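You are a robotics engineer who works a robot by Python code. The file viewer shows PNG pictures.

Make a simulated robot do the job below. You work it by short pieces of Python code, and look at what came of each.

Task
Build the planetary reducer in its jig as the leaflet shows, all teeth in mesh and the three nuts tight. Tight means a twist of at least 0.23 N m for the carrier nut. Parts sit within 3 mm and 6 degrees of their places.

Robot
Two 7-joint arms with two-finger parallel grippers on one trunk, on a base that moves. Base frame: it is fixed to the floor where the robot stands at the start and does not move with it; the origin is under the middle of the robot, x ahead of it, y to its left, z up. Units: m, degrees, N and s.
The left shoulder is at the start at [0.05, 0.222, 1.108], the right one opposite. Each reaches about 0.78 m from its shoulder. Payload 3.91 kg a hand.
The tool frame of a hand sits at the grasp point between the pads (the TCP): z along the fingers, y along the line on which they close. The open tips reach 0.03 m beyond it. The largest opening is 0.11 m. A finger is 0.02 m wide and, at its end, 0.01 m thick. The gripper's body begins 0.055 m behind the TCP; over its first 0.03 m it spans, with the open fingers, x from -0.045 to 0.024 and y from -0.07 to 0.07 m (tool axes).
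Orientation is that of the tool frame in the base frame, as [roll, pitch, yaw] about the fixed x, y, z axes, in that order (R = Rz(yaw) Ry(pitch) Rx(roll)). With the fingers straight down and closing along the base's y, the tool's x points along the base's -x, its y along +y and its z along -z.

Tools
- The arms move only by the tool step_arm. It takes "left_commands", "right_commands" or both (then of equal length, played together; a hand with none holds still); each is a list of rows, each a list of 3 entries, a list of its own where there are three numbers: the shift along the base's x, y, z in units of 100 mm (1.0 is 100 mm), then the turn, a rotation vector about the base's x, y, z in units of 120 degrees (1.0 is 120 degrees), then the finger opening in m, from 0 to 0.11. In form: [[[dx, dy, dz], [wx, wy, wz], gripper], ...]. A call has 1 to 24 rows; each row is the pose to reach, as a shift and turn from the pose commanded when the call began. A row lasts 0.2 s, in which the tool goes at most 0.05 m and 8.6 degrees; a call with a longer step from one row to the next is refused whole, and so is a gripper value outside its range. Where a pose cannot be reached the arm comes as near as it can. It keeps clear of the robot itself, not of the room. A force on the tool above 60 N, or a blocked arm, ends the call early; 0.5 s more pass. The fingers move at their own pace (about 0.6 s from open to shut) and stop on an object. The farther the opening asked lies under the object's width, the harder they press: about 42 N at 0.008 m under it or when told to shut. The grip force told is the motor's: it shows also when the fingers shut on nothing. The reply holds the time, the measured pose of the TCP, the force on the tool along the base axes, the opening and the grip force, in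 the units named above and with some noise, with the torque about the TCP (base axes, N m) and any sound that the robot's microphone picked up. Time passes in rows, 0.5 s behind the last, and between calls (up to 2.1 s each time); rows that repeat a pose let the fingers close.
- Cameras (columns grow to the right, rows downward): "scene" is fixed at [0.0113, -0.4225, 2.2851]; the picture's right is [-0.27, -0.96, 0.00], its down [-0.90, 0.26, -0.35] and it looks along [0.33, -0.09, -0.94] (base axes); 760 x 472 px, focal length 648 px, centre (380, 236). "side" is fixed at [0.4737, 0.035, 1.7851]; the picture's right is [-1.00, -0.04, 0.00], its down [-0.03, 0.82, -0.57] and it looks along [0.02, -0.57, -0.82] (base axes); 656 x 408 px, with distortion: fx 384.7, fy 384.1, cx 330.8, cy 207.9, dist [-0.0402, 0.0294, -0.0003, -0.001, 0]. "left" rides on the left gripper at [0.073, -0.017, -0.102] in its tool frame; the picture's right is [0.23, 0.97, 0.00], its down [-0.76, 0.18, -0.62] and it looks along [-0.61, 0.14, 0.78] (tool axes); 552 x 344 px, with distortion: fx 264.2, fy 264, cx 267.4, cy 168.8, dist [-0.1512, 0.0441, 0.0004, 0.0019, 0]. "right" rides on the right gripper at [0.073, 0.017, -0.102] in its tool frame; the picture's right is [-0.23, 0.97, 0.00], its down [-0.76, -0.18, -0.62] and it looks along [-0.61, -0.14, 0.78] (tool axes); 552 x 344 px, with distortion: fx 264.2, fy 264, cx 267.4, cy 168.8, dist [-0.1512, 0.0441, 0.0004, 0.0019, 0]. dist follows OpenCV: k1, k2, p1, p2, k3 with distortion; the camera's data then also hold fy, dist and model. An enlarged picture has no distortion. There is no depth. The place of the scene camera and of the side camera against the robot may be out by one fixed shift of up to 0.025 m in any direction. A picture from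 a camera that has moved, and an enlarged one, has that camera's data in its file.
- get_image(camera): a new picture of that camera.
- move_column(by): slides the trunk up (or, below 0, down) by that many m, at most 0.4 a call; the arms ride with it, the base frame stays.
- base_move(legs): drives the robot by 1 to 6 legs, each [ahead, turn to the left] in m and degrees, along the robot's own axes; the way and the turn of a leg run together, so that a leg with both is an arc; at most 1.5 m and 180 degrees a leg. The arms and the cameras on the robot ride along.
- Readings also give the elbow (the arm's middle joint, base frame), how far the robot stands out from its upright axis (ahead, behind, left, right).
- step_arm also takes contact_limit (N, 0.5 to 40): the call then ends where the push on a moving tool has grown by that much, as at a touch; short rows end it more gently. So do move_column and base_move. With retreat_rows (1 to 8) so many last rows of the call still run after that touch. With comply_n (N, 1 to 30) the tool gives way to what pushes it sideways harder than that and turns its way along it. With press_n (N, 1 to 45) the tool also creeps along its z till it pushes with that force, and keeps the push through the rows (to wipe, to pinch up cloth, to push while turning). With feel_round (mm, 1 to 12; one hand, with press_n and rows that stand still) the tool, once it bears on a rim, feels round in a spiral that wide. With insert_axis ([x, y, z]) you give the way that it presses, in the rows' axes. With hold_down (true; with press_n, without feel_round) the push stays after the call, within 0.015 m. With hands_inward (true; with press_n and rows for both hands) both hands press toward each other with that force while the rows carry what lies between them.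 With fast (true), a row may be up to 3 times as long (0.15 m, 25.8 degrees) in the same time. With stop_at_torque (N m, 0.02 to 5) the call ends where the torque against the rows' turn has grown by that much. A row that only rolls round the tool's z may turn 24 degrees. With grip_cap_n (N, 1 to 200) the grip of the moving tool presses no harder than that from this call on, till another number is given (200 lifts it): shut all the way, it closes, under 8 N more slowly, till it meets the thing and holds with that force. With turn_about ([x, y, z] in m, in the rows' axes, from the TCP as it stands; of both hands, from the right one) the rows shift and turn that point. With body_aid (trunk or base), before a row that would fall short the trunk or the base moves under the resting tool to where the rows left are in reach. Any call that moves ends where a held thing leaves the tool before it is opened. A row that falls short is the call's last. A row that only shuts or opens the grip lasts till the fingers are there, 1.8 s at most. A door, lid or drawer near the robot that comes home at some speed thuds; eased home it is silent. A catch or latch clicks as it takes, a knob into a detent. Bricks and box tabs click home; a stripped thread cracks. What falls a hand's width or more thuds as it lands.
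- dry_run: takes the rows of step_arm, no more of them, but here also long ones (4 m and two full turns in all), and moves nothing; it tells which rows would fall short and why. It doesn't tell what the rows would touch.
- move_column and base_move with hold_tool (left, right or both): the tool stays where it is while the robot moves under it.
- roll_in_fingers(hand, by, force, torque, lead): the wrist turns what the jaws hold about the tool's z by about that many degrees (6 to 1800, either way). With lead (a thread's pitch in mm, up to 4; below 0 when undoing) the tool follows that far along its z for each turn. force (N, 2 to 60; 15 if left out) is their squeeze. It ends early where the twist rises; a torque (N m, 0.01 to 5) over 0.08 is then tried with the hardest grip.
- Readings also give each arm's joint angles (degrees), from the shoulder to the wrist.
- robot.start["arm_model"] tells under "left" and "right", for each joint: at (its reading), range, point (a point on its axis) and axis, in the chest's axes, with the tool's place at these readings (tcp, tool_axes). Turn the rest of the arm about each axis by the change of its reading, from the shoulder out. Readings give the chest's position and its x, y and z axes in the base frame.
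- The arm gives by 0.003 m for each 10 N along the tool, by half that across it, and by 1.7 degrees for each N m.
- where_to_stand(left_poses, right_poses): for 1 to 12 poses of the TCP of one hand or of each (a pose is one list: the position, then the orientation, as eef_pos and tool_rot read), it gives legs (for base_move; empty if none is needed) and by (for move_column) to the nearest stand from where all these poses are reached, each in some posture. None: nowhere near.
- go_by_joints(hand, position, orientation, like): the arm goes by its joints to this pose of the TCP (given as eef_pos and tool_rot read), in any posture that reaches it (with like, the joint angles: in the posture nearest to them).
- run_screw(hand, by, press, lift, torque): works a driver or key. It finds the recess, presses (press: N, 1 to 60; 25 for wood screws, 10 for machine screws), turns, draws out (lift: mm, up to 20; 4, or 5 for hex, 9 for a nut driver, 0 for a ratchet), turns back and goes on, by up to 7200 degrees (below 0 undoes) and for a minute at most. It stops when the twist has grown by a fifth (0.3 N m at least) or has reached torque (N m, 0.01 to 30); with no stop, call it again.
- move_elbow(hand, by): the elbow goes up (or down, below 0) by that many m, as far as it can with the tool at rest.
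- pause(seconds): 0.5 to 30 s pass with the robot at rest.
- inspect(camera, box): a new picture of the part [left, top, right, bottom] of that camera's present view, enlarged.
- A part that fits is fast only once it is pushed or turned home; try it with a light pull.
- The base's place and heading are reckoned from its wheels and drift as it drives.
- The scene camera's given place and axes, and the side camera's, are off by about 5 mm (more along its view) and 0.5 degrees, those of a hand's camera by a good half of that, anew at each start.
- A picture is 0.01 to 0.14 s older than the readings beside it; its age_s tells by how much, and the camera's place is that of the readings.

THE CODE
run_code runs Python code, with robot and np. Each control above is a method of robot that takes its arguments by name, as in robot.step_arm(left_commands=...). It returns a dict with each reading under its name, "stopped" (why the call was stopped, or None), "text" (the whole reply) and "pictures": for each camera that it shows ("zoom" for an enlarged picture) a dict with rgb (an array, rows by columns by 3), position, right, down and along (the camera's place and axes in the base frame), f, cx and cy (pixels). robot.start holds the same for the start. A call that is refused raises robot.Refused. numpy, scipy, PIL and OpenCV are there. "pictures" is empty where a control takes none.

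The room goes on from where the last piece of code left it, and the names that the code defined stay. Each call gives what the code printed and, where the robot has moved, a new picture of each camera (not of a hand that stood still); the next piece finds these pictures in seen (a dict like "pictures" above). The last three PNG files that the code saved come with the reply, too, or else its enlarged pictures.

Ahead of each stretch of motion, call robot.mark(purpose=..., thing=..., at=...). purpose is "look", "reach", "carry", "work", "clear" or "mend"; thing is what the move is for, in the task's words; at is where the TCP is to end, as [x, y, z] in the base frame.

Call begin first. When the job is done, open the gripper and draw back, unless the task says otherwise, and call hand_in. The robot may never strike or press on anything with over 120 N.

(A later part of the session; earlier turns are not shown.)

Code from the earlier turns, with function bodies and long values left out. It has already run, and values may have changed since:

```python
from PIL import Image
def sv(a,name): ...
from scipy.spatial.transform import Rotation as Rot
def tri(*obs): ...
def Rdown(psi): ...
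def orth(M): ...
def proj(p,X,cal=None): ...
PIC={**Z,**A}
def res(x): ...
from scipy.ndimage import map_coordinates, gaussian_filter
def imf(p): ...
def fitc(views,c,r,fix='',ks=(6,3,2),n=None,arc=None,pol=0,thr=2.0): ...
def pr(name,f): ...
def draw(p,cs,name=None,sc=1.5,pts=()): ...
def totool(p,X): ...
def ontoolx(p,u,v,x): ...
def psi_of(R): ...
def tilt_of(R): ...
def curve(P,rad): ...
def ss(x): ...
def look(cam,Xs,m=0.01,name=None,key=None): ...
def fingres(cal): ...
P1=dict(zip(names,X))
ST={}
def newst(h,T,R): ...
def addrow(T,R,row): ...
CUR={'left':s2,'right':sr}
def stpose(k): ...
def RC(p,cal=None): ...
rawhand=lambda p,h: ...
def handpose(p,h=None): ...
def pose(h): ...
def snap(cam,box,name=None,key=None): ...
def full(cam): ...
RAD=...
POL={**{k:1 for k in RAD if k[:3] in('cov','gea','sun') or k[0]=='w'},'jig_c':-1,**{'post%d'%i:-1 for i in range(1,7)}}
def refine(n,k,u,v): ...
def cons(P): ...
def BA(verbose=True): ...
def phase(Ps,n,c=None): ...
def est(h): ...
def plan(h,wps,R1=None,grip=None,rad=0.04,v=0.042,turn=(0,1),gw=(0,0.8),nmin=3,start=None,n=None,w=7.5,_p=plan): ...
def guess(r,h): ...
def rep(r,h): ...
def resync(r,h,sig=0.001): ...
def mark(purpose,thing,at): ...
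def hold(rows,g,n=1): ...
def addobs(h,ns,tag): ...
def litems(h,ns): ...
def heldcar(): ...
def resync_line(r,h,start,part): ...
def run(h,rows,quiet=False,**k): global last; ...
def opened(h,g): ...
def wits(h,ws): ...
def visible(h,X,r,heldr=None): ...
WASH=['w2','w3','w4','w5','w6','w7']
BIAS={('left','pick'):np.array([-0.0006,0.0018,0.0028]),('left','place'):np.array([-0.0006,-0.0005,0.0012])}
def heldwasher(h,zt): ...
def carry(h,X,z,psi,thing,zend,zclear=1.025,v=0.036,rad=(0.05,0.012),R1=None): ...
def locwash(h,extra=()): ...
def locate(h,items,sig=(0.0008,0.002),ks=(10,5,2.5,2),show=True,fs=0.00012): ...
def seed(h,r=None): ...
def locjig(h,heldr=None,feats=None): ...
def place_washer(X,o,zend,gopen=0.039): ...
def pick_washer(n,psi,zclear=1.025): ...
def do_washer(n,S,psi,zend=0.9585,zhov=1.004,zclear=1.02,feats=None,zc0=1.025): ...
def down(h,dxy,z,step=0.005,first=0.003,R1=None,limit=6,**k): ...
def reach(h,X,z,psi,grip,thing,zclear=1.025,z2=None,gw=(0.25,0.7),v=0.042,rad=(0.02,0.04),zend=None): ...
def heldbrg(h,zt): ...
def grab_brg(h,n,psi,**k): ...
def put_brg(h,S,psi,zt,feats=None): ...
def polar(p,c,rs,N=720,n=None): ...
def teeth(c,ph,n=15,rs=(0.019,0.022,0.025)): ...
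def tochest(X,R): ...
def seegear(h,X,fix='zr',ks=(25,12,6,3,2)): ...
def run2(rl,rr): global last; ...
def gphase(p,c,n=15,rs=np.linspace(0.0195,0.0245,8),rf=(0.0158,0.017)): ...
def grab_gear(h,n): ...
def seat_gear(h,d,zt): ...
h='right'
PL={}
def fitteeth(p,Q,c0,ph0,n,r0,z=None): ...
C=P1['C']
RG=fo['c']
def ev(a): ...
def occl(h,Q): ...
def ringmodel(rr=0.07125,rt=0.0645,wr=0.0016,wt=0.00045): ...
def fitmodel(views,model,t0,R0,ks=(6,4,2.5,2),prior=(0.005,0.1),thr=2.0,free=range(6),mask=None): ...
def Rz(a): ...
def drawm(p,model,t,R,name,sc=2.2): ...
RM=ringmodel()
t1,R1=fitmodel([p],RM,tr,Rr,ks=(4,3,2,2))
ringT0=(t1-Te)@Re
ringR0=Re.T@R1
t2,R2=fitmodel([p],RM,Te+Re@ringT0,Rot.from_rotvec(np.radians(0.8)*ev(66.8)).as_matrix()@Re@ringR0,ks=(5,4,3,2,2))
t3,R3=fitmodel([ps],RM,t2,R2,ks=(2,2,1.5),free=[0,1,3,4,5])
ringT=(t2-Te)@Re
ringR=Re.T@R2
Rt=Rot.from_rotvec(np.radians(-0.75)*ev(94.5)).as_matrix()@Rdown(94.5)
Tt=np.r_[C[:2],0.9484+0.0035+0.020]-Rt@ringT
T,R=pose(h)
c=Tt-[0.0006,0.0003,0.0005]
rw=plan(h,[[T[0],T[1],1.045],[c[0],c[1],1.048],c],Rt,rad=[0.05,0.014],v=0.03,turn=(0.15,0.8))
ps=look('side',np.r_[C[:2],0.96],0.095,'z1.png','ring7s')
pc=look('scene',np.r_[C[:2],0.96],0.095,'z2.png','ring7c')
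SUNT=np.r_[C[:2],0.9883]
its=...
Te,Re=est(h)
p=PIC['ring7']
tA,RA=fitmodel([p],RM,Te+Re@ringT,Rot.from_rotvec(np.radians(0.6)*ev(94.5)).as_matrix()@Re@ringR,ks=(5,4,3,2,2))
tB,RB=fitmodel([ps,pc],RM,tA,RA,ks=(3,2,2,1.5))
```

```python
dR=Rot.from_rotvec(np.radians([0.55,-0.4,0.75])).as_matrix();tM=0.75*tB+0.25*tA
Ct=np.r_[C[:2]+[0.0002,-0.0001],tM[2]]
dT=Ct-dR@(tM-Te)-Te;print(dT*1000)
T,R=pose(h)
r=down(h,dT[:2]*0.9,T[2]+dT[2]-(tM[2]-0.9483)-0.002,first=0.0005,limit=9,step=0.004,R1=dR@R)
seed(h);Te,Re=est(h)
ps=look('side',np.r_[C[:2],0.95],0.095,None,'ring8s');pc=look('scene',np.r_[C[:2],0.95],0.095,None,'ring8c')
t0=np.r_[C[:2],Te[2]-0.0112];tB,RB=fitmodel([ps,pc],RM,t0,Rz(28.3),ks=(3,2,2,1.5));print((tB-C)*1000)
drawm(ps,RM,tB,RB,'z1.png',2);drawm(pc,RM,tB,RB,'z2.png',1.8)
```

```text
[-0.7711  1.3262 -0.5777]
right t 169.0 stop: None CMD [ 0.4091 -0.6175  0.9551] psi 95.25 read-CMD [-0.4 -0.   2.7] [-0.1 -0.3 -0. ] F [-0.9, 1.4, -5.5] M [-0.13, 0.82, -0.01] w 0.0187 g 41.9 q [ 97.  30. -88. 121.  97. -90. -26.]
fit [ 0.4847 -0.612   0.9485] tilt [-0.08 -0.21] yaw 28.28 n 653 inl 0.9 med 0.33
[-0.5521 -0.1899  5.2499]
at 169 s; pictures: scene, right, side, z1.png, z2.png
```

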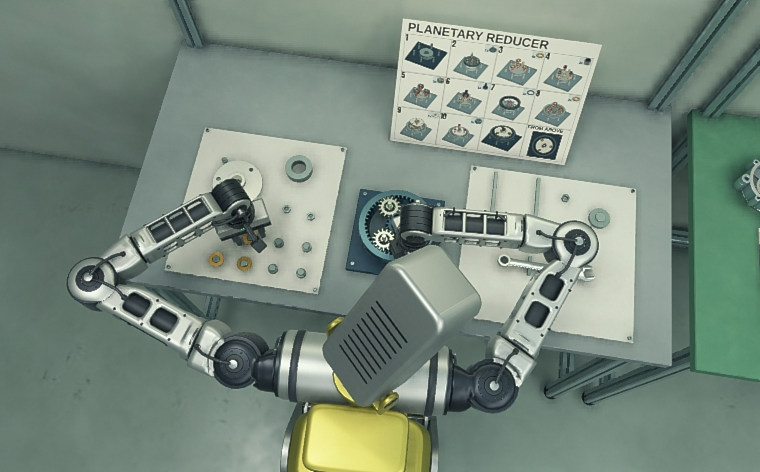

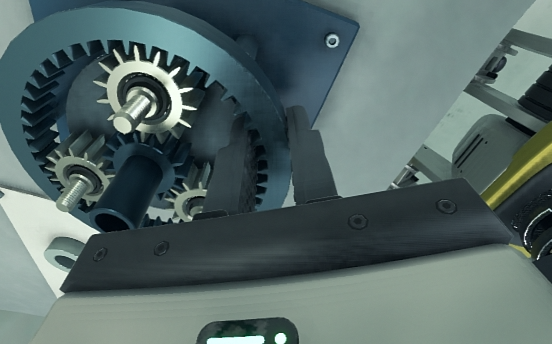

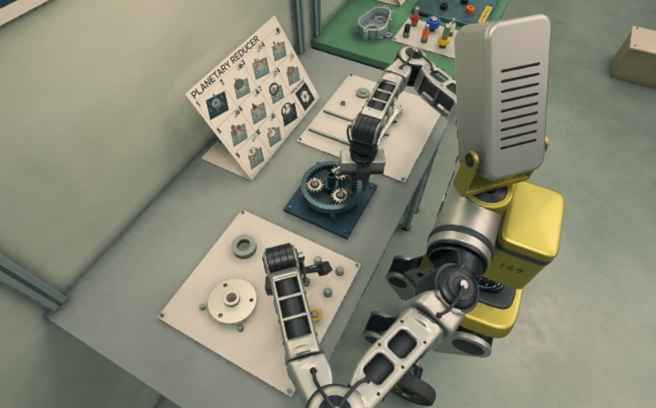

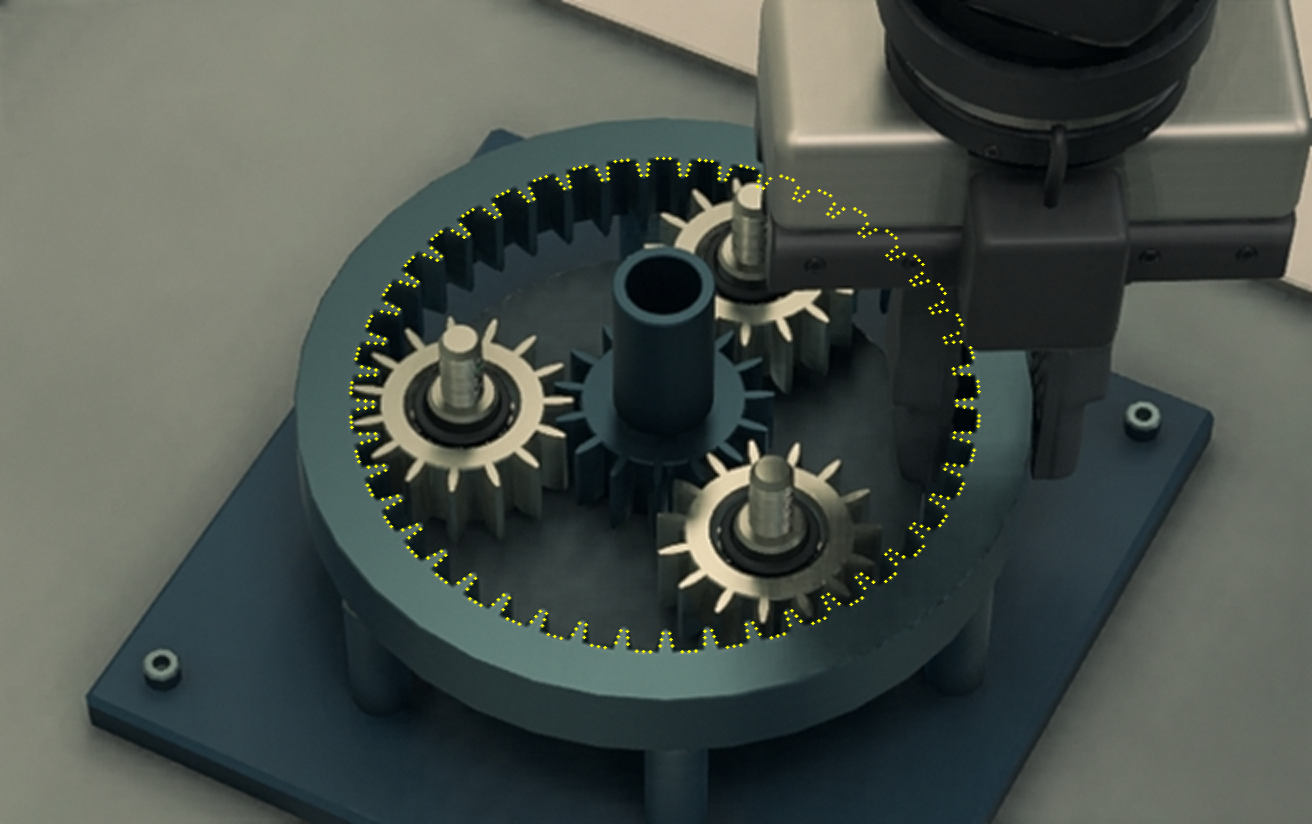

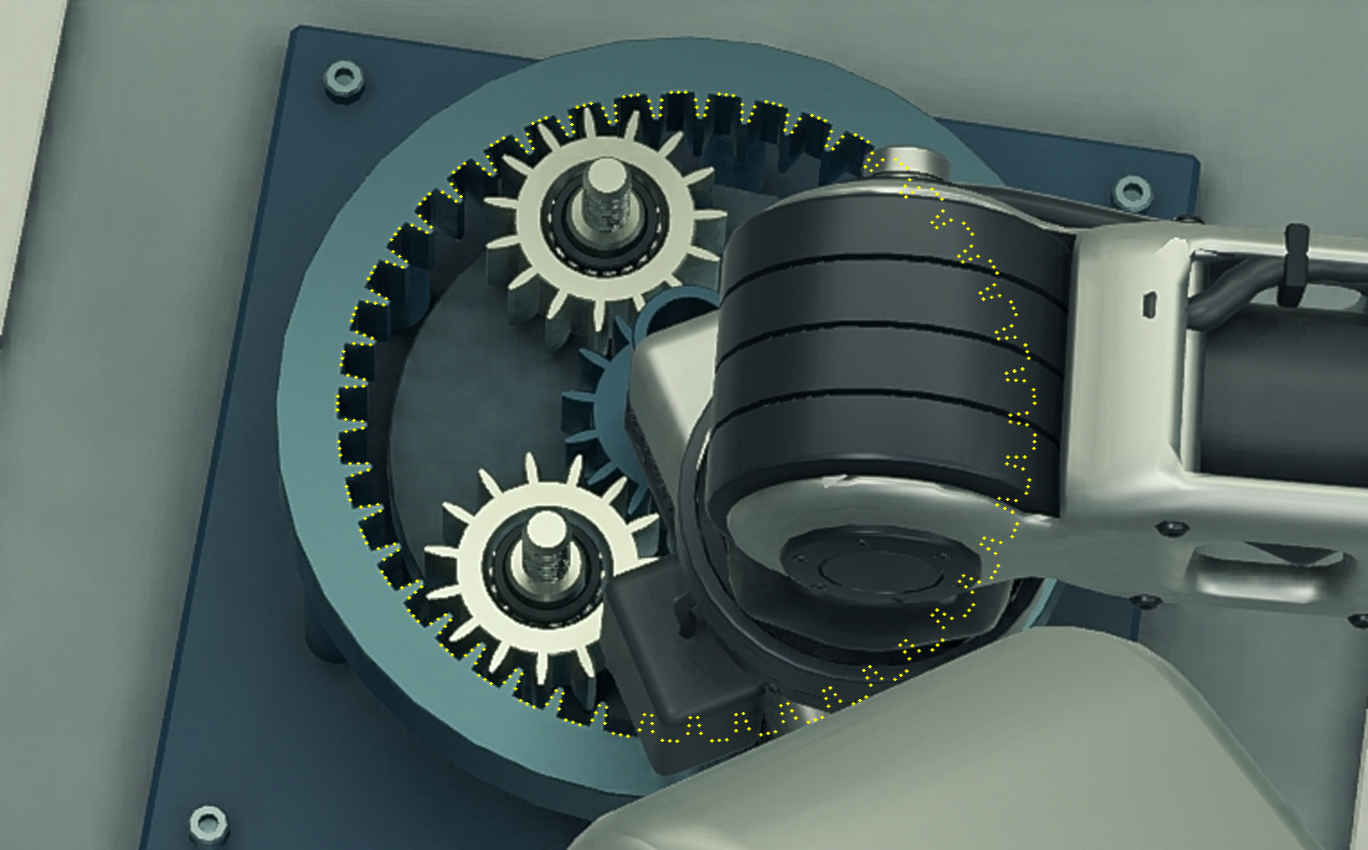

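```python
def hexmodel(af=0.0168,rh=0.0047):
    P=[];Tn=[]
    for k in range(6):
        for t in np.linspace(-0.0032,0.0032,6): P.append(ev(60*k)*af/2+ev(60*k+90)*t);Tn.append(ev(60*k+90))
    for a in range(0,360,15): P.append(ev(a)*rh);Tn.append(ev(a+90))
    return np.array(P),np.array(Tn)
HM=hexmodel()
P1['nut2']=tri((PIC['b'],643,100),(PIC['g'],634,211))[0];print(P1['nut1'],P1['nut2'],P1['nut3'])
def hexphase(views,c):
    best=[]
    for a in np.arange(0,60,1.0):
        sc=0
        for p in views:
            X=HM[0][:36]@Rz(a).T+c;Tw=HM[1][:36]@Rz(a).T;q=proj(p,X);t=proj(p,X+Tw*1e-4)-q;t/=np.linalg.norm(t,axis=1)[:,None];nr=np.c_[t[:,1],-t[:,0]]
            I=imf(p).mean(2);s=lambda z:map_coordinates(I,[z[:,1]-0.5,z[:,0]-0.5],order=1);sc+=np.abs(s(q+nr)-s(q-nr)).sum()
        best.append(sc)
    return float(np.argmax(gaussian_filter(np.array(best),1.5,mode='wrap')))
NUT={}
for i,(n,vs) in enumerate(dict(nut1=['b','h','g'],nut2=['b','g'],nut3=['d','l','R1b']).items()):
    c=P1[n].copy();c[2]=0.8918;vs=[PIC[v] for v in vs];a=hexphase(vs,c)
    t,R=fitmodel(vs,HM,c,Rz(a),ks=(2,2,1.5),free=[0,1,2,5]);NUT[n]=(t,np.degrees(np.arctan2(R[1,0],R[0,0]))%60)
    p=vs[-1];q=proj(p,t)[0];drawm(p,HM,t,R,'tmp.png',6);im=np.array(Image.open('tmp.png'));x,y=int(q[0]*6),int(q[1]*6);sv(im[max(0,y-220):y+220,max(0,x-260):x+260],'z%d.png'%i)
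import os;os.remove('tmp.png');print(NUT)
```

```text
[ 0.6165 -0.3875  0.8894] [ 0.5829 -0.4366  0.8897] [ 0.46   -1.016   0.8908]
fit [ 0.6162 -0.3879  0.8917] tilt [0. 0.] yaw 46.49 n 158 inl 0.8 med 0.46
fit [ 0.5825 -0.4363  0.8927] tilt [0. 0.] yaw 25.94 n 98 inl 0.78 med 0.44
fit [ 0.4599 -1.0157  0.892 ] tilt [0. 0.] yaw 39.13 n 114 inl 0.75 med 0.51
{'nut1': (array([ 0.6162, -0.3879,  0.8917]), np.float64(46.49031530848346)), 'nut2': (array([ 0.5825, -0.4363,  0.8927]), np.float64(25.94149948301402)), 'nut3': (array([ 0.4599, -1.0157,  0.892 ]), np.float64(39.13235252723245))}
at 169 s; pictures: z0.png, z1.png, z2.png
```

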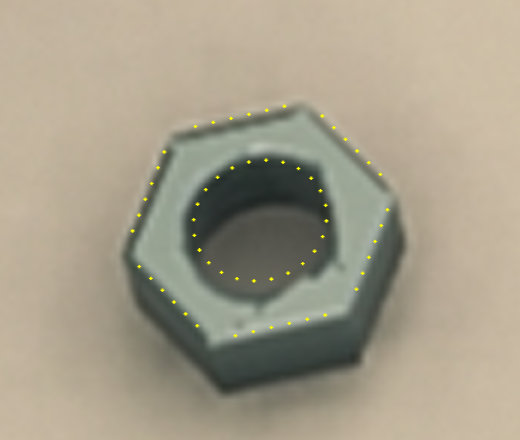

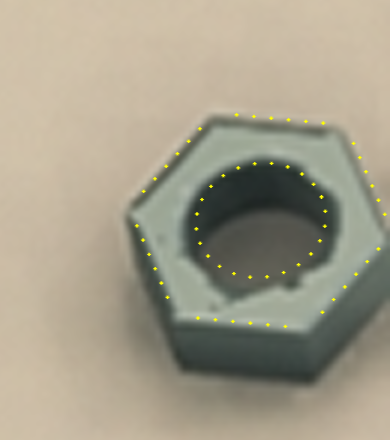

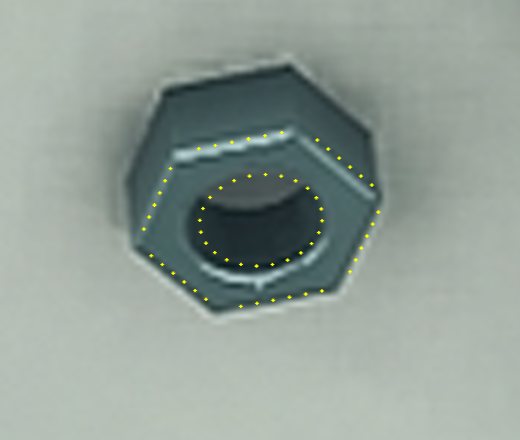

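```python
mark('clear','ring gear',pose('right')[0]+[0,0,0.08]);r=run('right',opened('right',0.029))
h='left';w=P1['w3'];tgt=np.array([w[0],w[1],0.9232]);med=locwash(h);dl=tgt-est(h)[0];print('dl',dl*1000);assert np.abs(dl).max()<0.004
T,R=pose(h);r=run(h,hold(plan(h,[T+dl*0.75],n=1,grip=0.040),0.0) if np.abs(dl).max()>0.0008 else opened(h,0.0));WASH.remove('w3');assert 0.030<r['left_width']<0.035
locwash(h);zt=est(h)[0][2]-w[2];print('zt',zt)
TL=pose('left')[0];TR=pose('right')[0];S0=P1['S0'];n3=NUT['nut3'][0]
BIAS['left','place']=np.array([0.0,0.0006,0.0])
cL=np.array([S0[0],S0[1],0.9575+zt])-BIAS['left','place'];cR=np.array([n3[0],n3[1],0.935])
rr=hold(plan('right',[[TR[0],TR[1],1.04],[cR[0],cR[1],1.02],cR],Rdown(69.1),grip=0.034,rad=[0.02,0.04],turn=(0.25,0.9),n=20),0.034,4)
rl=plan('left',[[TL[0],TL[1],1.035],[cL[0],cL[1],1.04],cL],Rdown(4.4),rad=[0.05,0.015],n=20);rl=[[[0,0,0],[0,0,0],0.0]]*4+rl
print(robot.dry_run(left_commands=rl,right_commands=rr)['text'])
print('least gap between hands',min(np.linalg.norm(TL+np.array(a[0])/10-TR-np.array(b_[0])/10) for a,b_ in zip(rl,rr)))
mark('carry','washer',[S0[0],S0[1],0.981])
r=run2(rl,rr)
pb=look('side',np.r_[C[:2],0.95],0.095,'z1.png','j3b');pa=look('scene',np.r_[C[:2],0.95],0.095,None,'j3a')
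tB,RB=fitmodel([pa,pb],RM,tB,RB,ks=(3,2,2,1.5));print((tB-C)*1000)
seed(h);p=snap(h,[130,0,420,180]);draw(p,[(P1[k],RAD[k]) for k in('S0','S1','S2')]+[(SUNT,0.011),(SUNT,0.00825)],'z0.png',2);
```

```text
right t 171.0 stop: None CMD [ 0.4091 -0.6175  0.9551] psi 95.25 read-CMD [-1.9  0.2  2.8] [-0.  -0.4 -0.1] F [-0.1, 1.4, -0.2] M [-0.01, -0.01, -0.01] w 0.0284 g 0.0 q [ 97.  30. -88. 122.  97. -90. -26.]
['w3', 'w6', 'w7']
loc left [ 0.37  0.88 -0.4 ] [ 0.11 -0.   -0.24] med px [0.07, 0.14, 0.08, 0.22, 0.1, 0.11] feat off [0.1  0.02 0.02 0.2  0.08 0.08]
dl [-0.3706  0.1204  0.8986]
left t 171.8 stop: None CMD [ 0.5673 -0.2942  0.9234] psi 4.40 read-CMD [-0.2  0.2 -0.9] [ 0.2 -0.   0.2] F [0.7, 0.4, 0.1] M [0.01, 0.01, 0.0] w 0.0325 g 41.6 q [ 108.   73. -108.  123.  -86.   87. -103.]
['w6', 'w7']
loc left [ 0.29 -0.1  -0.55] [ 0.23 -0.01  0.11] med px [0.08, 0.18, 0.11, 0.17] feat off [0.06 0.14 0.08 0.07]
zt 0.026277950250040427
every row is in reach
least gap between hands 0.36160931682096165
left t 177.0 stop: None CMD [ 0.5301 -0.609   0.9838] psi 4.40 read-CMD [ 0.4  0.5 -1.9] [0.2 0.  0.3] F [-0.1, 0.1, 0.1] M [-0.02, 0.02, 0.0] w 0.0325 g 42.0 q [ 108.   11. -100.   85.  -72.   85.  -81.]
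right t 177.0 stop: None CMD [ 0.4599 -1.0157  0.935 ] psi 69.10 read-CMD [ 0.7 -0.8  0.9] [-0.1 -0.  -0.1] F [-0.1, -0.2, 0.4] M [0.01, 0.03, 0.01] w 0.0333 g 0.1 q [ 92.  53. -90.  64.  90. -93. -80.]
fit [ 0.4842 -0.6123  0.9483] tilt [ 0.14 -0.17] yaw 28.24 n 668 inl 0.92 med 0.28
[-1.0555 -0.5622  4.9698]
at 177 s; pictures: scene, right, left, side, z1.png, z0.png
```

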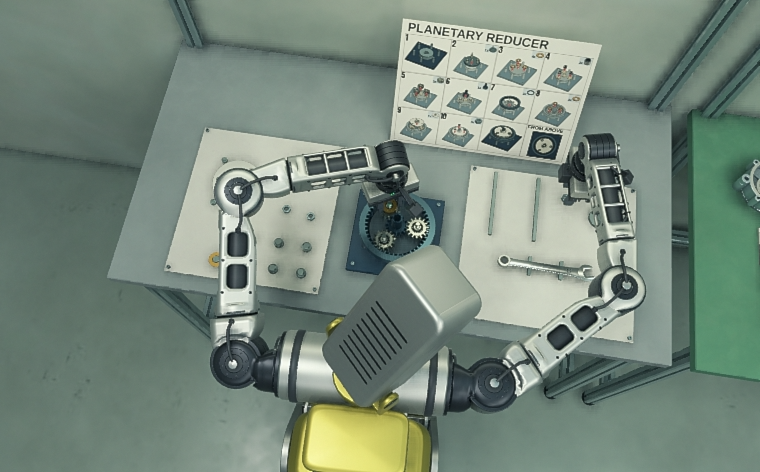

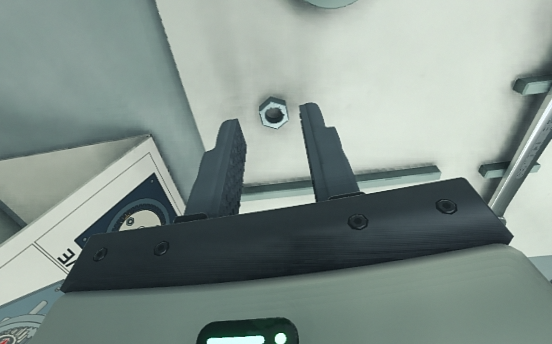

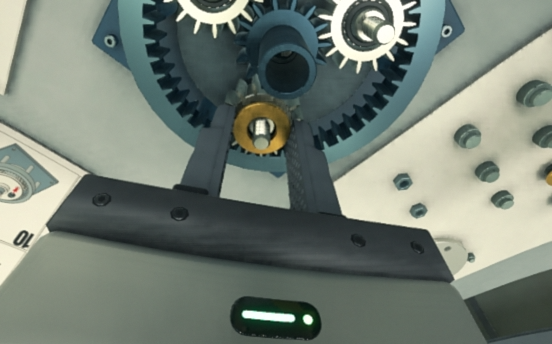

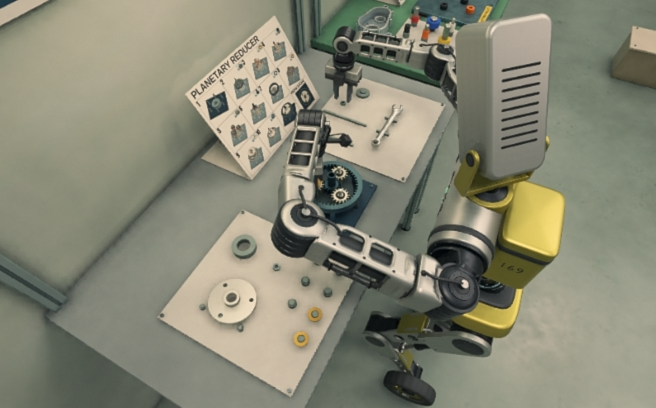

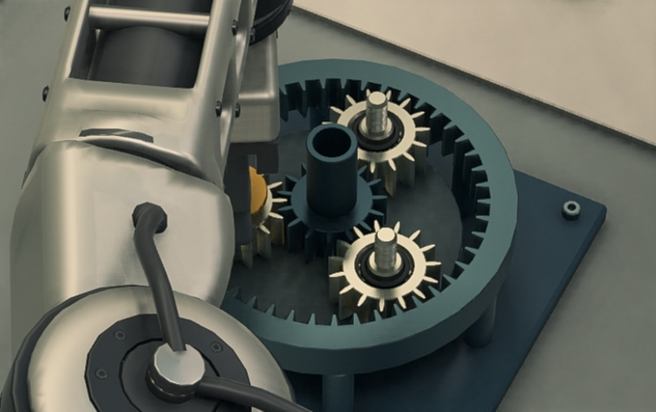

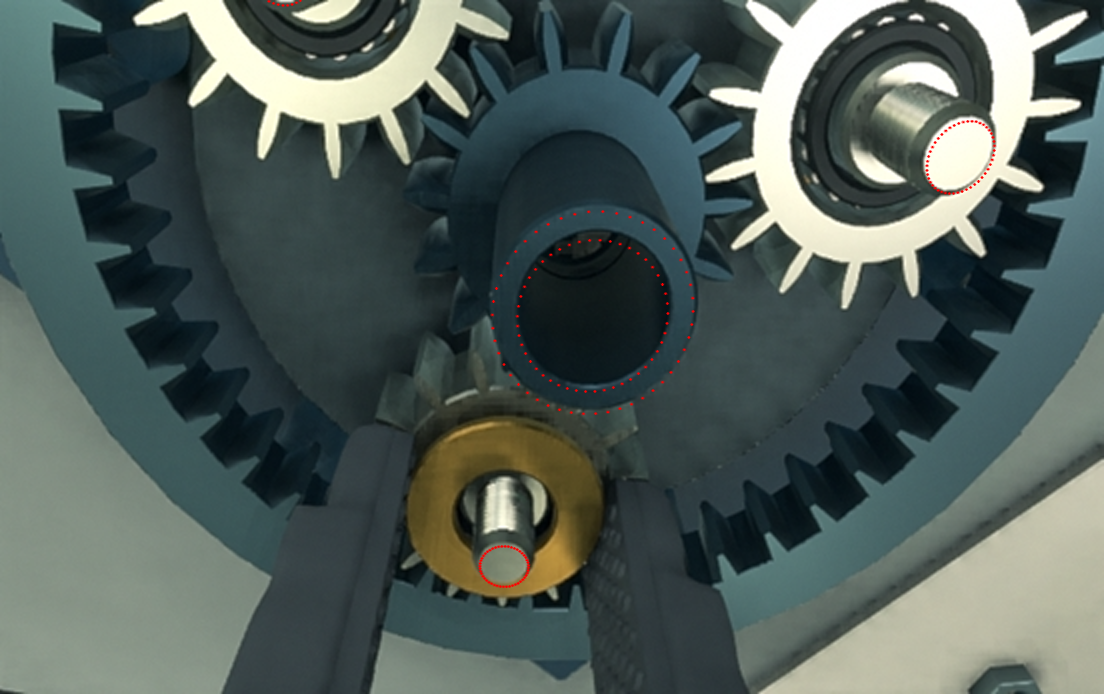

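```python
def refit_fixed(ns):
    pb=look('side',np.r_[C[:2],0.965],0.07);pa=look('scene',np.r_[C[:2],0.965],0.07)
    for n in ns:
        f=fitc([pa,pb],P1[n],RAD[n],fix='zr',ks=(3,2,2),pol=POL.get(n,0));print(n,((f['c']-P1[n])*1000).round(2),f['n'],f['N'])
        if f['n']>70: P1[n]=f['c']
    return pa,pb
P1['SUN']=SUNT.copy();RAD['SUN']=0.0083;POL['SUN']=1
for k in PL: P1['P'+k[1]]=PL[k].copy();RAD['P'+k[1]]=0.01335;POL['P'+k[1]]=1
refit_fixed(['S1','S2','SUN','P1','P2'])
JF2=['S0','S1','S2','SUN','P1','P2']
med=locjig(h,(0.017,0.024,0.03),JF2);p,o=heldwasher(h,zt)
T,R=est(h);d=S0-(T+R@o);print(d*1000,T)
draw(p,[(T+R@o,0.0165),(T+R@o,0.0088),(S0,0.00375),(np.r_[S0[:2],0.951],0.007)],'z0.png',2);
```

```text
S1 [-0.02  0.05  0.  ] 154 169
S2 [-0.02  0.08  0.  ] 177 177
SUN [-0.4   0.26  0.  ] 180 180
P1 [-0.02  0.13  0.  ] 166 168
P2 [-0.09  0.1   0.  ] 157 165
['S0', 'S1', 'SUN', 'P1']
loc left [ 0.73  0.85 -1.3 ] [0.1  0.04 0.21] med px [0.1, 0.11, 0.26, 0.08] feat off [0.05 0.05 0.07 0.06]
held [-0.2981 -0.0812 26.5776] [-0.0534 -0.1427 26.2777] 28 26
[-0.8892 -0.1959 15.2858] [ 0.5309 -0.6081  0.9825]
at 177 s; pictures: z0.png
```

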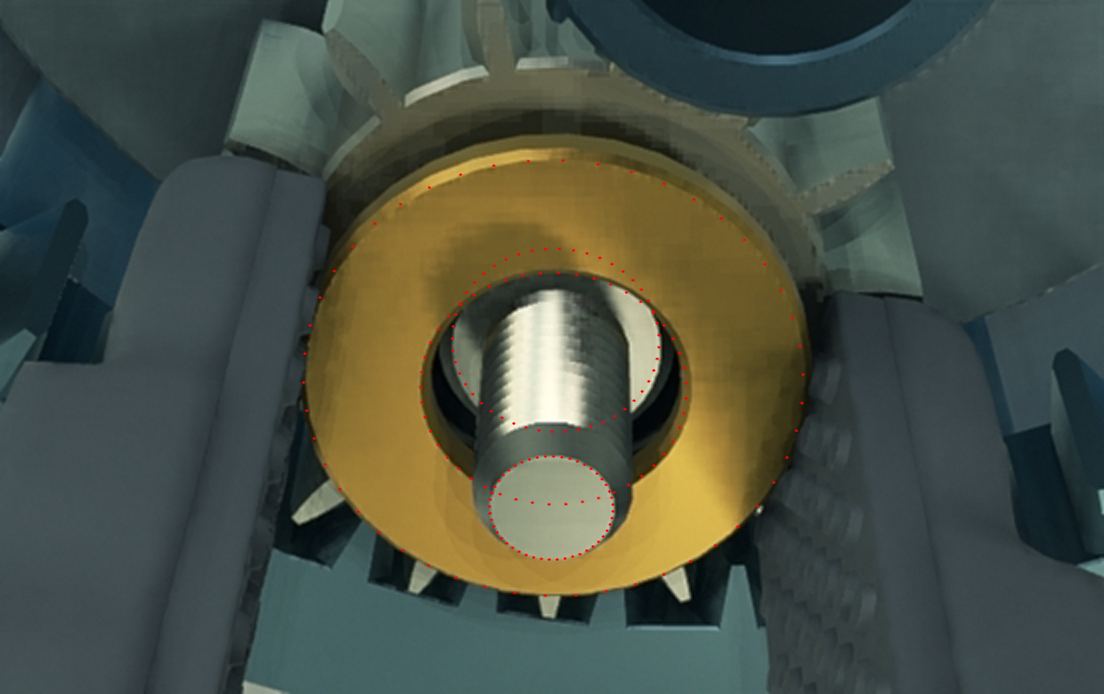

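```python
def set_upper(S,o,ztrue=0.9795):
    h='left';T,R=est(h);d=P1[S]-(T+R@o);assert np.abs(d[:2]).max()<0.0035
    r=down(h,d[:2]*0.8,pose(h)[0][2]+ztrue-T[2],first=0.0005,limit=3,step=0.002)
    locjig(h,(0.017,0.024,0.03),JF2);T,R=est(h);d=P1[S]-(T+R@o);print('left over',d*1000,T)
    assert np.linalg.norm(d[:2])<0.0011 and T[2]<0.9825
    mark('clear','washer',pose(h)[0]+[0,0,0.06]);r=run(h,opened(h,0.039))
    locjig(h,(0.017,0.024,0.03),JF2);X=np.r_[P1[S][:2],0.9513];p=look(h,X,0.028)
    draw(p,[(X,0.0165),(X,0.0088),(P1[S],0.00375)],'z0.png',2)
set_upper('S0',o)
```

```text
left t 178.1 stop: None CMD [ 0.5294 -0.6091  0.9808] psi 4.40 read-CMD [-0.6  0.8 -0.4] [ 0.2 -0.   0.2] F [-1.0, -0.4, 0.2] M [0.03, -0.01, 0.0] w 0.0325 g 41.8 q [ 108.   11. -100.   85.  -72.   85.  -81.]
['S0', 'S1', 'SUN', 'P1']
loc left [-0.38  0.52  0.09] [0.08 0.01 0.19] med px [0.16, 0.11, 0.22, 0.08] feat off [0.05 0.05 0.09 0.07]
left over [ 0.9179  0.2936 16.8711] [ 0.529  -0.6086  0.9809]
left t 178.7 stop: None CMD [ 0.5294 -0.6091  0.9808] psi 4.40 read-CMD [-0.5  1.  -0.4] [ 0.1 -0.   0.2] F [-0.2, -0.3, -0.9] M [0.01, 0.0, -0.02] w 0.0386 g 0.0 q [ 108.   11. -100.   85.  -72.   85.  -81.]
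['S0', 'S1', 'SUN', 'P1']
loc left [-0.2   0.65  0.04] [0.07 0.02 0.19] med px [0.13, 0.11, 0.27, 0.09] feat off [0.03 0.06 0.08 0.07]
at 179 s; pictures: scene, left, side, z0.png
```

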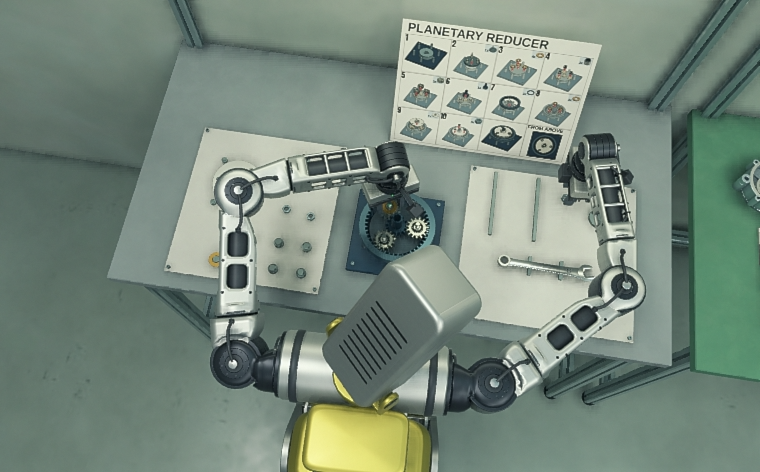

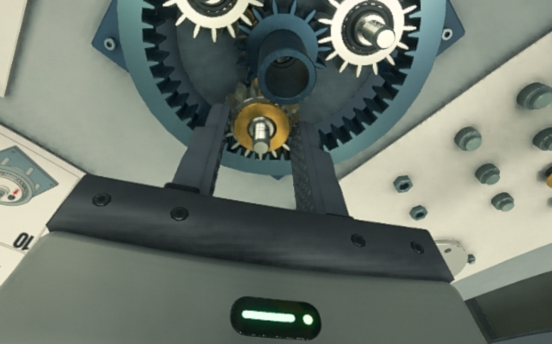

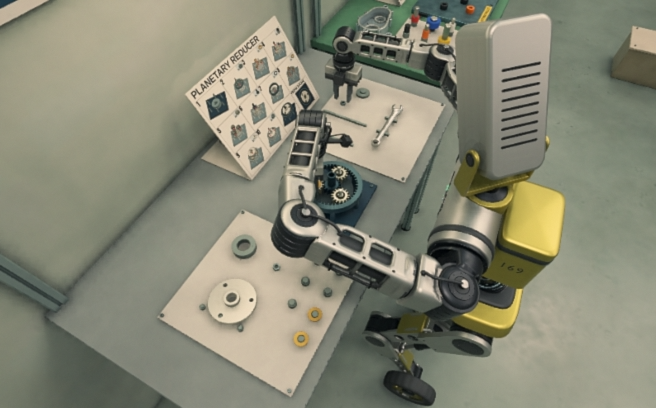

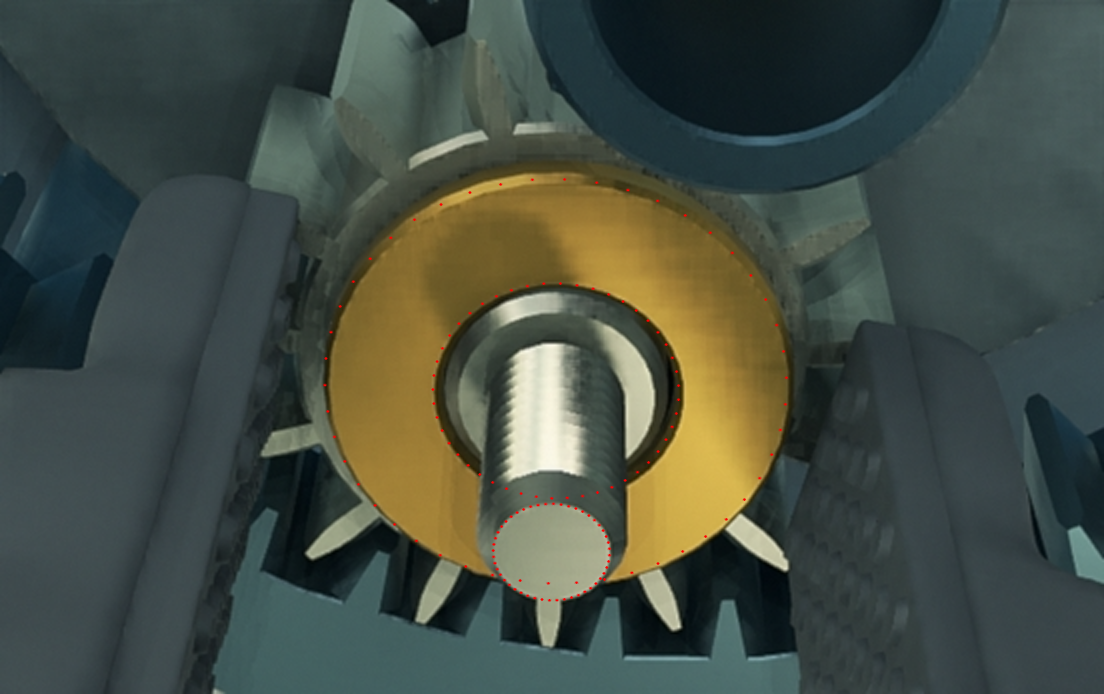

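```python
BASE={'left':np.array([0.0,0.0004,0.0]),'right':np.array([0.0006,0.0003,0.0])}
def corr(h,d,keep=0.45):
    dev=ST[CUR[h]]['d'][:3];return d+(1-keep)*(dev-BASE[h])
def pick_washer(n,psi,zclear=1.04,zg=0.9232):
    h='left';T,R=pose(h);w=P1[n];tgt=np.array([w[0],w[1],zg]);c=tgt-BIAS[h,'pick']
    mark('reach','washer',tgt)
    r=run(h,plan(h,[[T[0],T[1],zclear],[c[0],c[1],zclear-0.025],c],Rdown(psi),grip=0.044,rad=[0.015,0.04],v=0.042,gw=(0.25,0.7),turn=(0.3,0.9)))
    med=locwash(h);dl=tgt-est(h)[0];print('dl',dl*1000)
    assert np.abs(dl).max()<0.004 and np.median(med)<0.6
    T,R=pose(h);rw=hold(plan(h,[T+dl*0.75],n=1,grip=0.040),0.0) if np.abs(dl).max()>0.0008 else opened(h,0.0)
    r=run(h,rw);WASH.remove(n);assert 0.030<r['left_width']<0.035
    locwash(h);return est(h)[0][2]-w[2]
def set_upper(S,o,ztrue=0.9803):
    h='left';T,R=est(h);d=P1[S]-(T+R@o);print('d',d*1000);assert np.abs(d[:2]).max()<0.0035
    d[2]=ztrue-T[2];dc=corr(h,d)
    r=down(h,dc[:2],pose(h)[0][2]+dc[2],first=0.0005,limit=3,step=0.002)
    locjig(h,(0.017,0.024,0.03),JF2);T,R=est(h);d=P1[S]-(T+R@o);print('left over',d*1000,T)
    assert np.linalg.norm(d[:2])<0.0012 and T[2]<0.9825
    mark('clear','washer',pose(h)[0]+[0,0,0.06]);r=run(h,opened(h,0.039))
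    locjig(h,(0.017,0.024,0.03),JF2);X=np.r_[P1[S][:2],0.9513];p=look(h,X,0.028)
    draw(p,[(X,0.0165),(X,0.0088),(P1[S],0.00375)],'z0.png',2)
def do_upper(n,S,psi):
    zt=pick_washer(n,psi);print('zt',zt)
    carry('left',P1[S],0.9585+zt,psi,'washer',0.981,zclear=1.04,rad=(0.05,0.015))
    med=locjig('left',(0.017,0.024,0.03),JF2);p,o=heldwasher('left',zt);assert np.median(med)<0.5
    set_upper(S,o)
BIAS['left','pick']=np.array([0,0.0006,0.0]);BIAS['left','place']=np.array([0.0003,0.0006,-0.0003])
JF2=['S0','S1','S2','SUN','P1','P2'];JF2.remove('P1')
do_upper('w6','S1',-25.5)
```

```text
left t 182.6 stop: None CMD [ 0.5115 -0.2673  0.9232] psi -25.50 read-CMD [-0.1  1.4 -1.8] [-0.2  0.  -0. ] F [0.6, 1.2, -0.7] M [-0.01, 0.0, 0.0] w 0.0435 g 0.1 q [ 104.   84. -102.  136.  -88.   90. -131.]
['w6']
loc left [ 0.7   1.48 -2.  ] [-0.19  0.01 -0.01] med px [0.07, 0.4] feat off [0.07 0.06]
dl [-0.6995 -0.8765  2.0034]
left t 183.3 stop: None CMD [ 0.511  -0.268   0.9247] psi -25.50 read-CMD [-0.7  1.6 -1.6] [-0.2  0.   0. ] F [-1.0, 0.0, -0.6] M [-0.02, 0.0, 0.02] w 0.0327 g 41.6 q [ 104.   84. -102.  137.  -88.   90. -130.]
['w7']
loc left [ 0.34  1.83 -2.3 ] [-0.16 -0.   -0.01] med px [0.11, 0.1] feat off [0.05 0.08]
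zt 0.025942448472046076
left t 187.6 stop: None CMD [ 0.4596 -0.5751  0.9847] psi -25.50 read-CMD [-1.2  1.4 -0.3] [ 0.1 -0.   0. ] F [0.1, 0.3, -0.6] M [0.01, -0.01, -0.02] w 0.0327 g 42.1 q [111.  15. -98. 104. -71.  83. -97.]
['S1', 'S2', 'P2']
loc left [-1.16  1.23  0.24] [-0.05 -0.02  0.02] med px [0.1, 0.14, 0.12] feat off [0.06 0.05 0.11]
held [-0.5483  0.2453 26.2427] [-0.3671 -0.3557 25.9429] 26 31
d [ 1.0585 -0.3595 12.3311]
left t 189.1 stop: stopped in row 4 (left hand): the force on the tool changed by as much as was asked; the commanded pose now lies on the row's line, as far along as the tool got CMD [ 0.46   -0.575   0.9811] psi -25.50 read-CMD [-0.1  0.2  0. ] [ 0.1 -0.   0. ] F [0.6, -0.8, 0.9] M [0.03, 0.0, 0.01] w 0.0327 g 41.8 q [111.  15. -99. 104. -71.  83. -97.]
   > stopped in row 4 (left hand): the force on the tool changed by as much as was asked; the commanded pose now lies on the row's line, as far along as the tool got
['S1', 'P2']
loc left [-0.55  0.6   0.45] [-0.05 -0.04  0.05] med px [0.14, 0.12] feat off [0.07 0.06]
left over [ 0.0182  0.1758 15.7624] [ 0.4595 -0.5744  0.9816]
left t 189.7 stop: None CMD [ 0.46   -0.575   0.9811] psi -25.50 read-CMD [-0.1  0.3 -0. ] [ 0.1 -0.   0. ] F [0.0, 0.0, 0.2] M [0.0, 0.05, 0.0] w 0.0384 g 0.0 q [111.  15. -99. 104. -71.  83. -97.]
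['S1', 'P2']
loc left [-0.51  0.6   0.41] [-0.04 -0.04  0.04] med px [0.1, 0.15] feat off [0.06 0.05]
at 190 s; pictures: scene, left, side, z0.png
```

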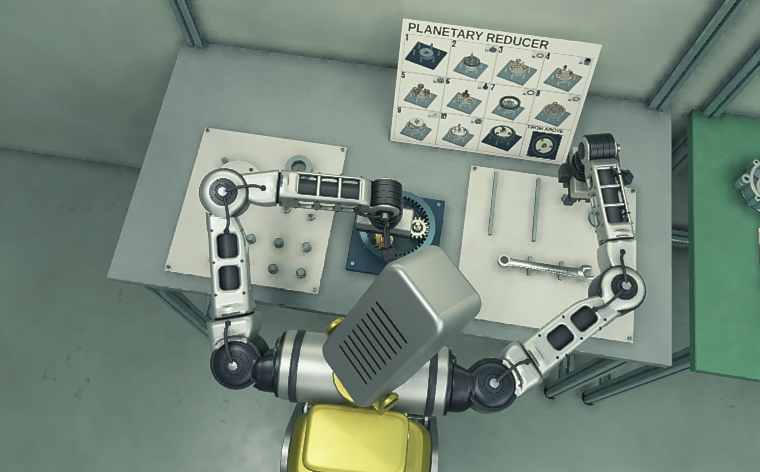

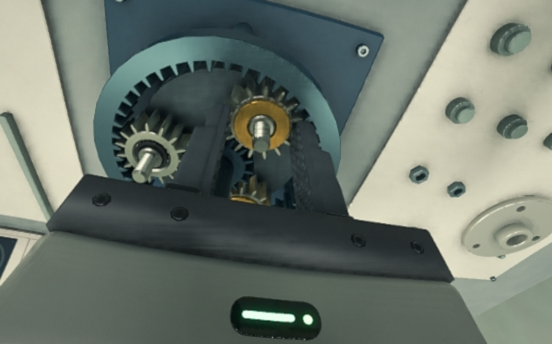

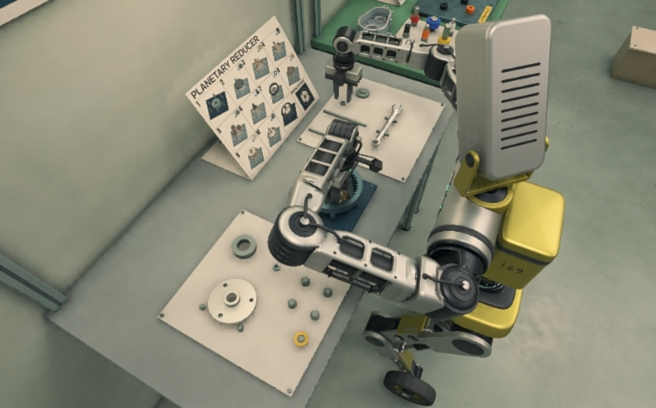

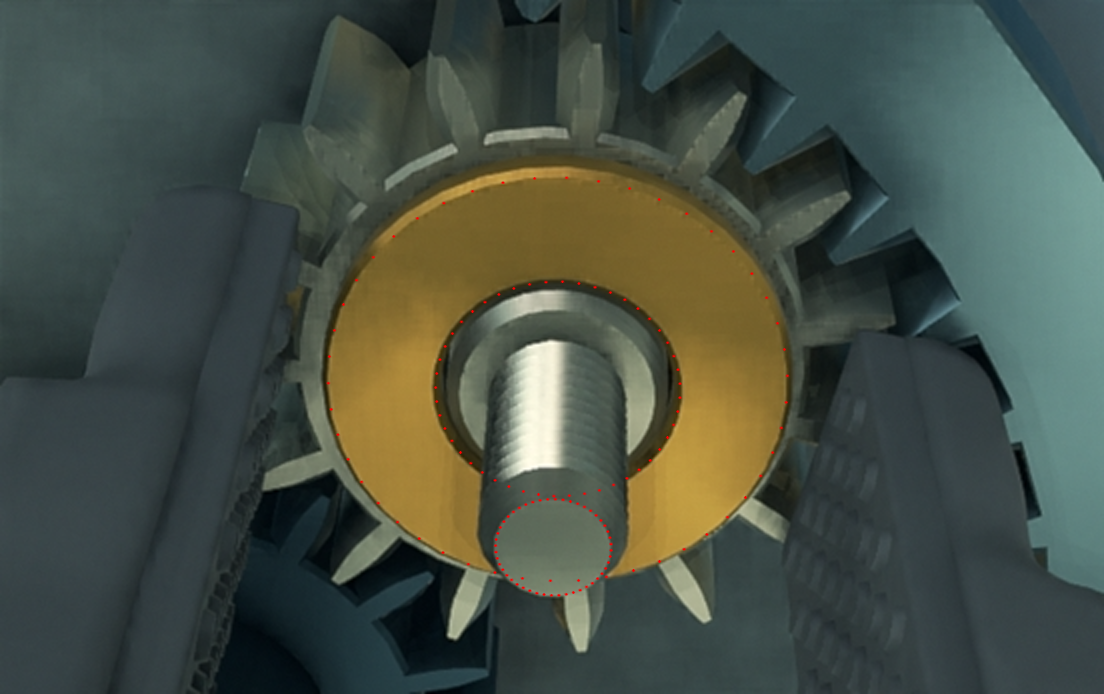

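```python
set_upper.__defaults__=(0.9817,)
JF2=['S0','S1','S2','SUN']
do_upper('w7','S2',34.5)
```

```text
left t 194.2 stop: None CMD [ 0.539  -0.2095  0.9232] psi 34.50 read-CMD [ 0.7  0.3 -1.3] [-0.2  0.1 -0.1] F [0.2, 0.4, 0.5] M [0.0, 0.0, -0.02] w 0.0437 g 0.1 q [ 109.   93. -106.  130.  -89.   93.  -86.]
['w7']
loc left [ 1.92  0.2  -1.81] [-0.09  0.03 -0.05] med px [0.18, 0.34] feat off [0.09 0.1 ]
dl [-1.9152  0.4031  1.8117]
left t 194.8 stop: None CMD [ 0.5376 -0.2092  0.9246] psi 34.50 read-CMD [ 1.2  0.6 -1.4] [-0.2  0.2 -0.1] F [-0.6, 0.0, 0.5] M [0.01, -0.01, -0.07] w 0.0328 g 42.0 q [ 109.   93. -106.  130.  -88.   93.  -86.]
[]
zt 0.026640304265396764
left t 200.7 stop: None CMD [ 0.4654 -0.6529  0.9854] psi 34.50 read-CMD [-0.6 -0.7  0.4] [-0.1  0.1 -0.1] F [-0.6, -0.1, -0.6] M [-0.01, -0.01, -0.02] w 0.0328 g 42.3 q [ 110.    0. -100.   84.  -68.   83.  -43.]
['S2']
loc left [-0.21 -1.15  0.32] [-0.1   0.06 -0.05] med px [0.09] feat off [0.01]
held [-0.3862 -0.1284 26.9397] [-0.1546 -0.0925 26.6401] 29 32
d [ 0.2552  1.7381 12.3845]
left t 201.6 stop: None CMD [ 0.4656 -0.652   0.9816] psi 34.50 read-CMD [-0.1  1.3  0.1] [-0.2  0.2 -0.1] F [-1.0, -0.5, -0.4] M [0.01, 0.02, 0.05] w 0.0328 g 42.0 q [ 110.    1. -100.   84.  -69.   83.  -43.]
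['S2']
loc left [ 0.28  0.58 -0.13] [-0.13  0.12 -0.06] med px [0.1] feat off [0.02]
left over [-0.3463 -0.8661 16.7235] [ 0.4659 -0.6514  0.9814]
left t 202.3 stop: None CMD [ 0.4656 -0.652   0.9816] psi 34.50 read-CMD [ 0.9  0.7 -0.1] [-0.1  0.2 -0. ] F [-0.8, 0.6, 0.0] M [0.01, 0.0, 0.0] w 0.0386 g 0.0 q [ 110.    1. -100.   84.  -69.   83.  -43.]
['S2']
loc left [ 1.03  0.42 -0.2 ] [-0.1   0.13 -0.02] med px [0.16] feat off [0.01]
at 202 s; pictures: scene, left, side, z0.png
```

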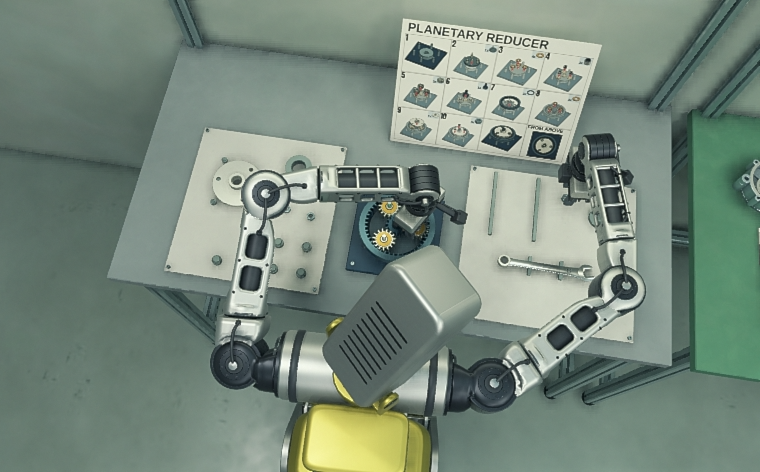

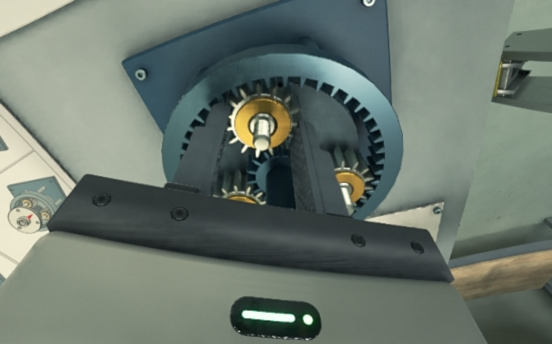

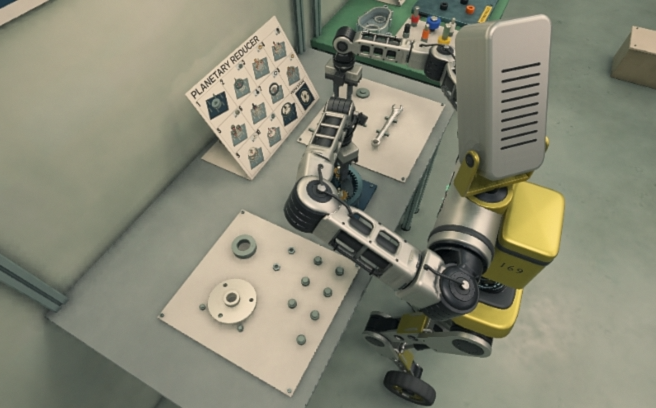

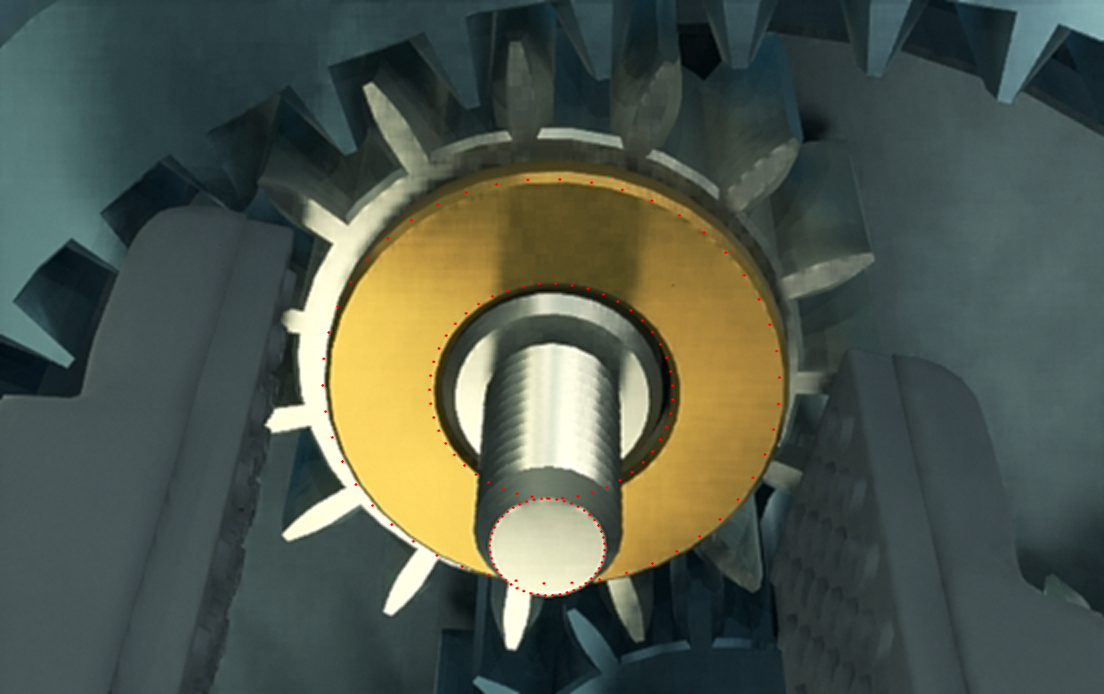

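```python
H=np.array([P1['cov_h%d'%i] for i in(1,2,3)]);cc=H.mean(0);ncov=np.cross(H[1]-H[0],H[2]-H[0]);ncov*=np.sign(ncov[2])/np.linalg.norm(ncov);print(cc,np.degrees(ncov[:2]))
pcs=look('side',cc,0.065,None,'covS')
vs=[PIC['a'],PIC['j'],pcs,PIC['cov1']]
fb=fitc(vs,cc+ncov*0.0135,0.0127,n=ncov,ks=(3,2,2),pol=1);pr('bore',fb);print((fb['c']-cc)@ncov,np.cross(fb['c']-cc,ncov))
fo=fitc(vs,cc+ncov*0.0135,0.0183,n=ncov,ks=(3,2,2));pr('boss',fo);print((fo['c']-cc)@ncov)
HB=(fb['c']-cc)@ncov
def circmodel(cs):
    P=[];Tn=[]
    for c,r_,N in cs:
        for a in np.linspace(0,360,N,endpoint=False): P.append(np.array(c)+ev(a)*r_);Tn.append(ev(a+90))
    return np.array(P),np.array(Tn)
CM=circmodel([(ev(a)*0.045,0.00532,36) for a in(0,120,240)]+[([0,0,HB],fb['r'],60)])
ex=(H[0]-cc)/np.linalg.norm(H[0]-cc);Rc=np.c_[ex,np.cross(ncov,ex),ncov]
tc,Rc=fitmodel(vs[:3],CM,cc,orth(Rc),ks=(2,2,1.5))
drawm(pcs,CM,tc,Rc,'z0.png',1.8);drawm(PIC['cov1'],CM,tc,Rc,'z1.png',2)
```

```text
[ 0.71   -0.2939  0.8958] [-2.2656 -3.8231]
bore [ 0.7095 -0.2948  0.9099] d=25.64 rms 0.21 309 321
0.01411779014356774 [ 0.     -0.0001 -0.    ]
boss [ 0.7095 -0.2947  0.9094] d=36.91 rms 0.28 335 360
0.01358083258461116
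fit [ 0.7101 -0.2939  0.8957] tilt [-2.2  -3.74] yaw 63.24 n 488 inl 1.0 med 0.12
at 202 s; pictures: z0.png, z1.png
```

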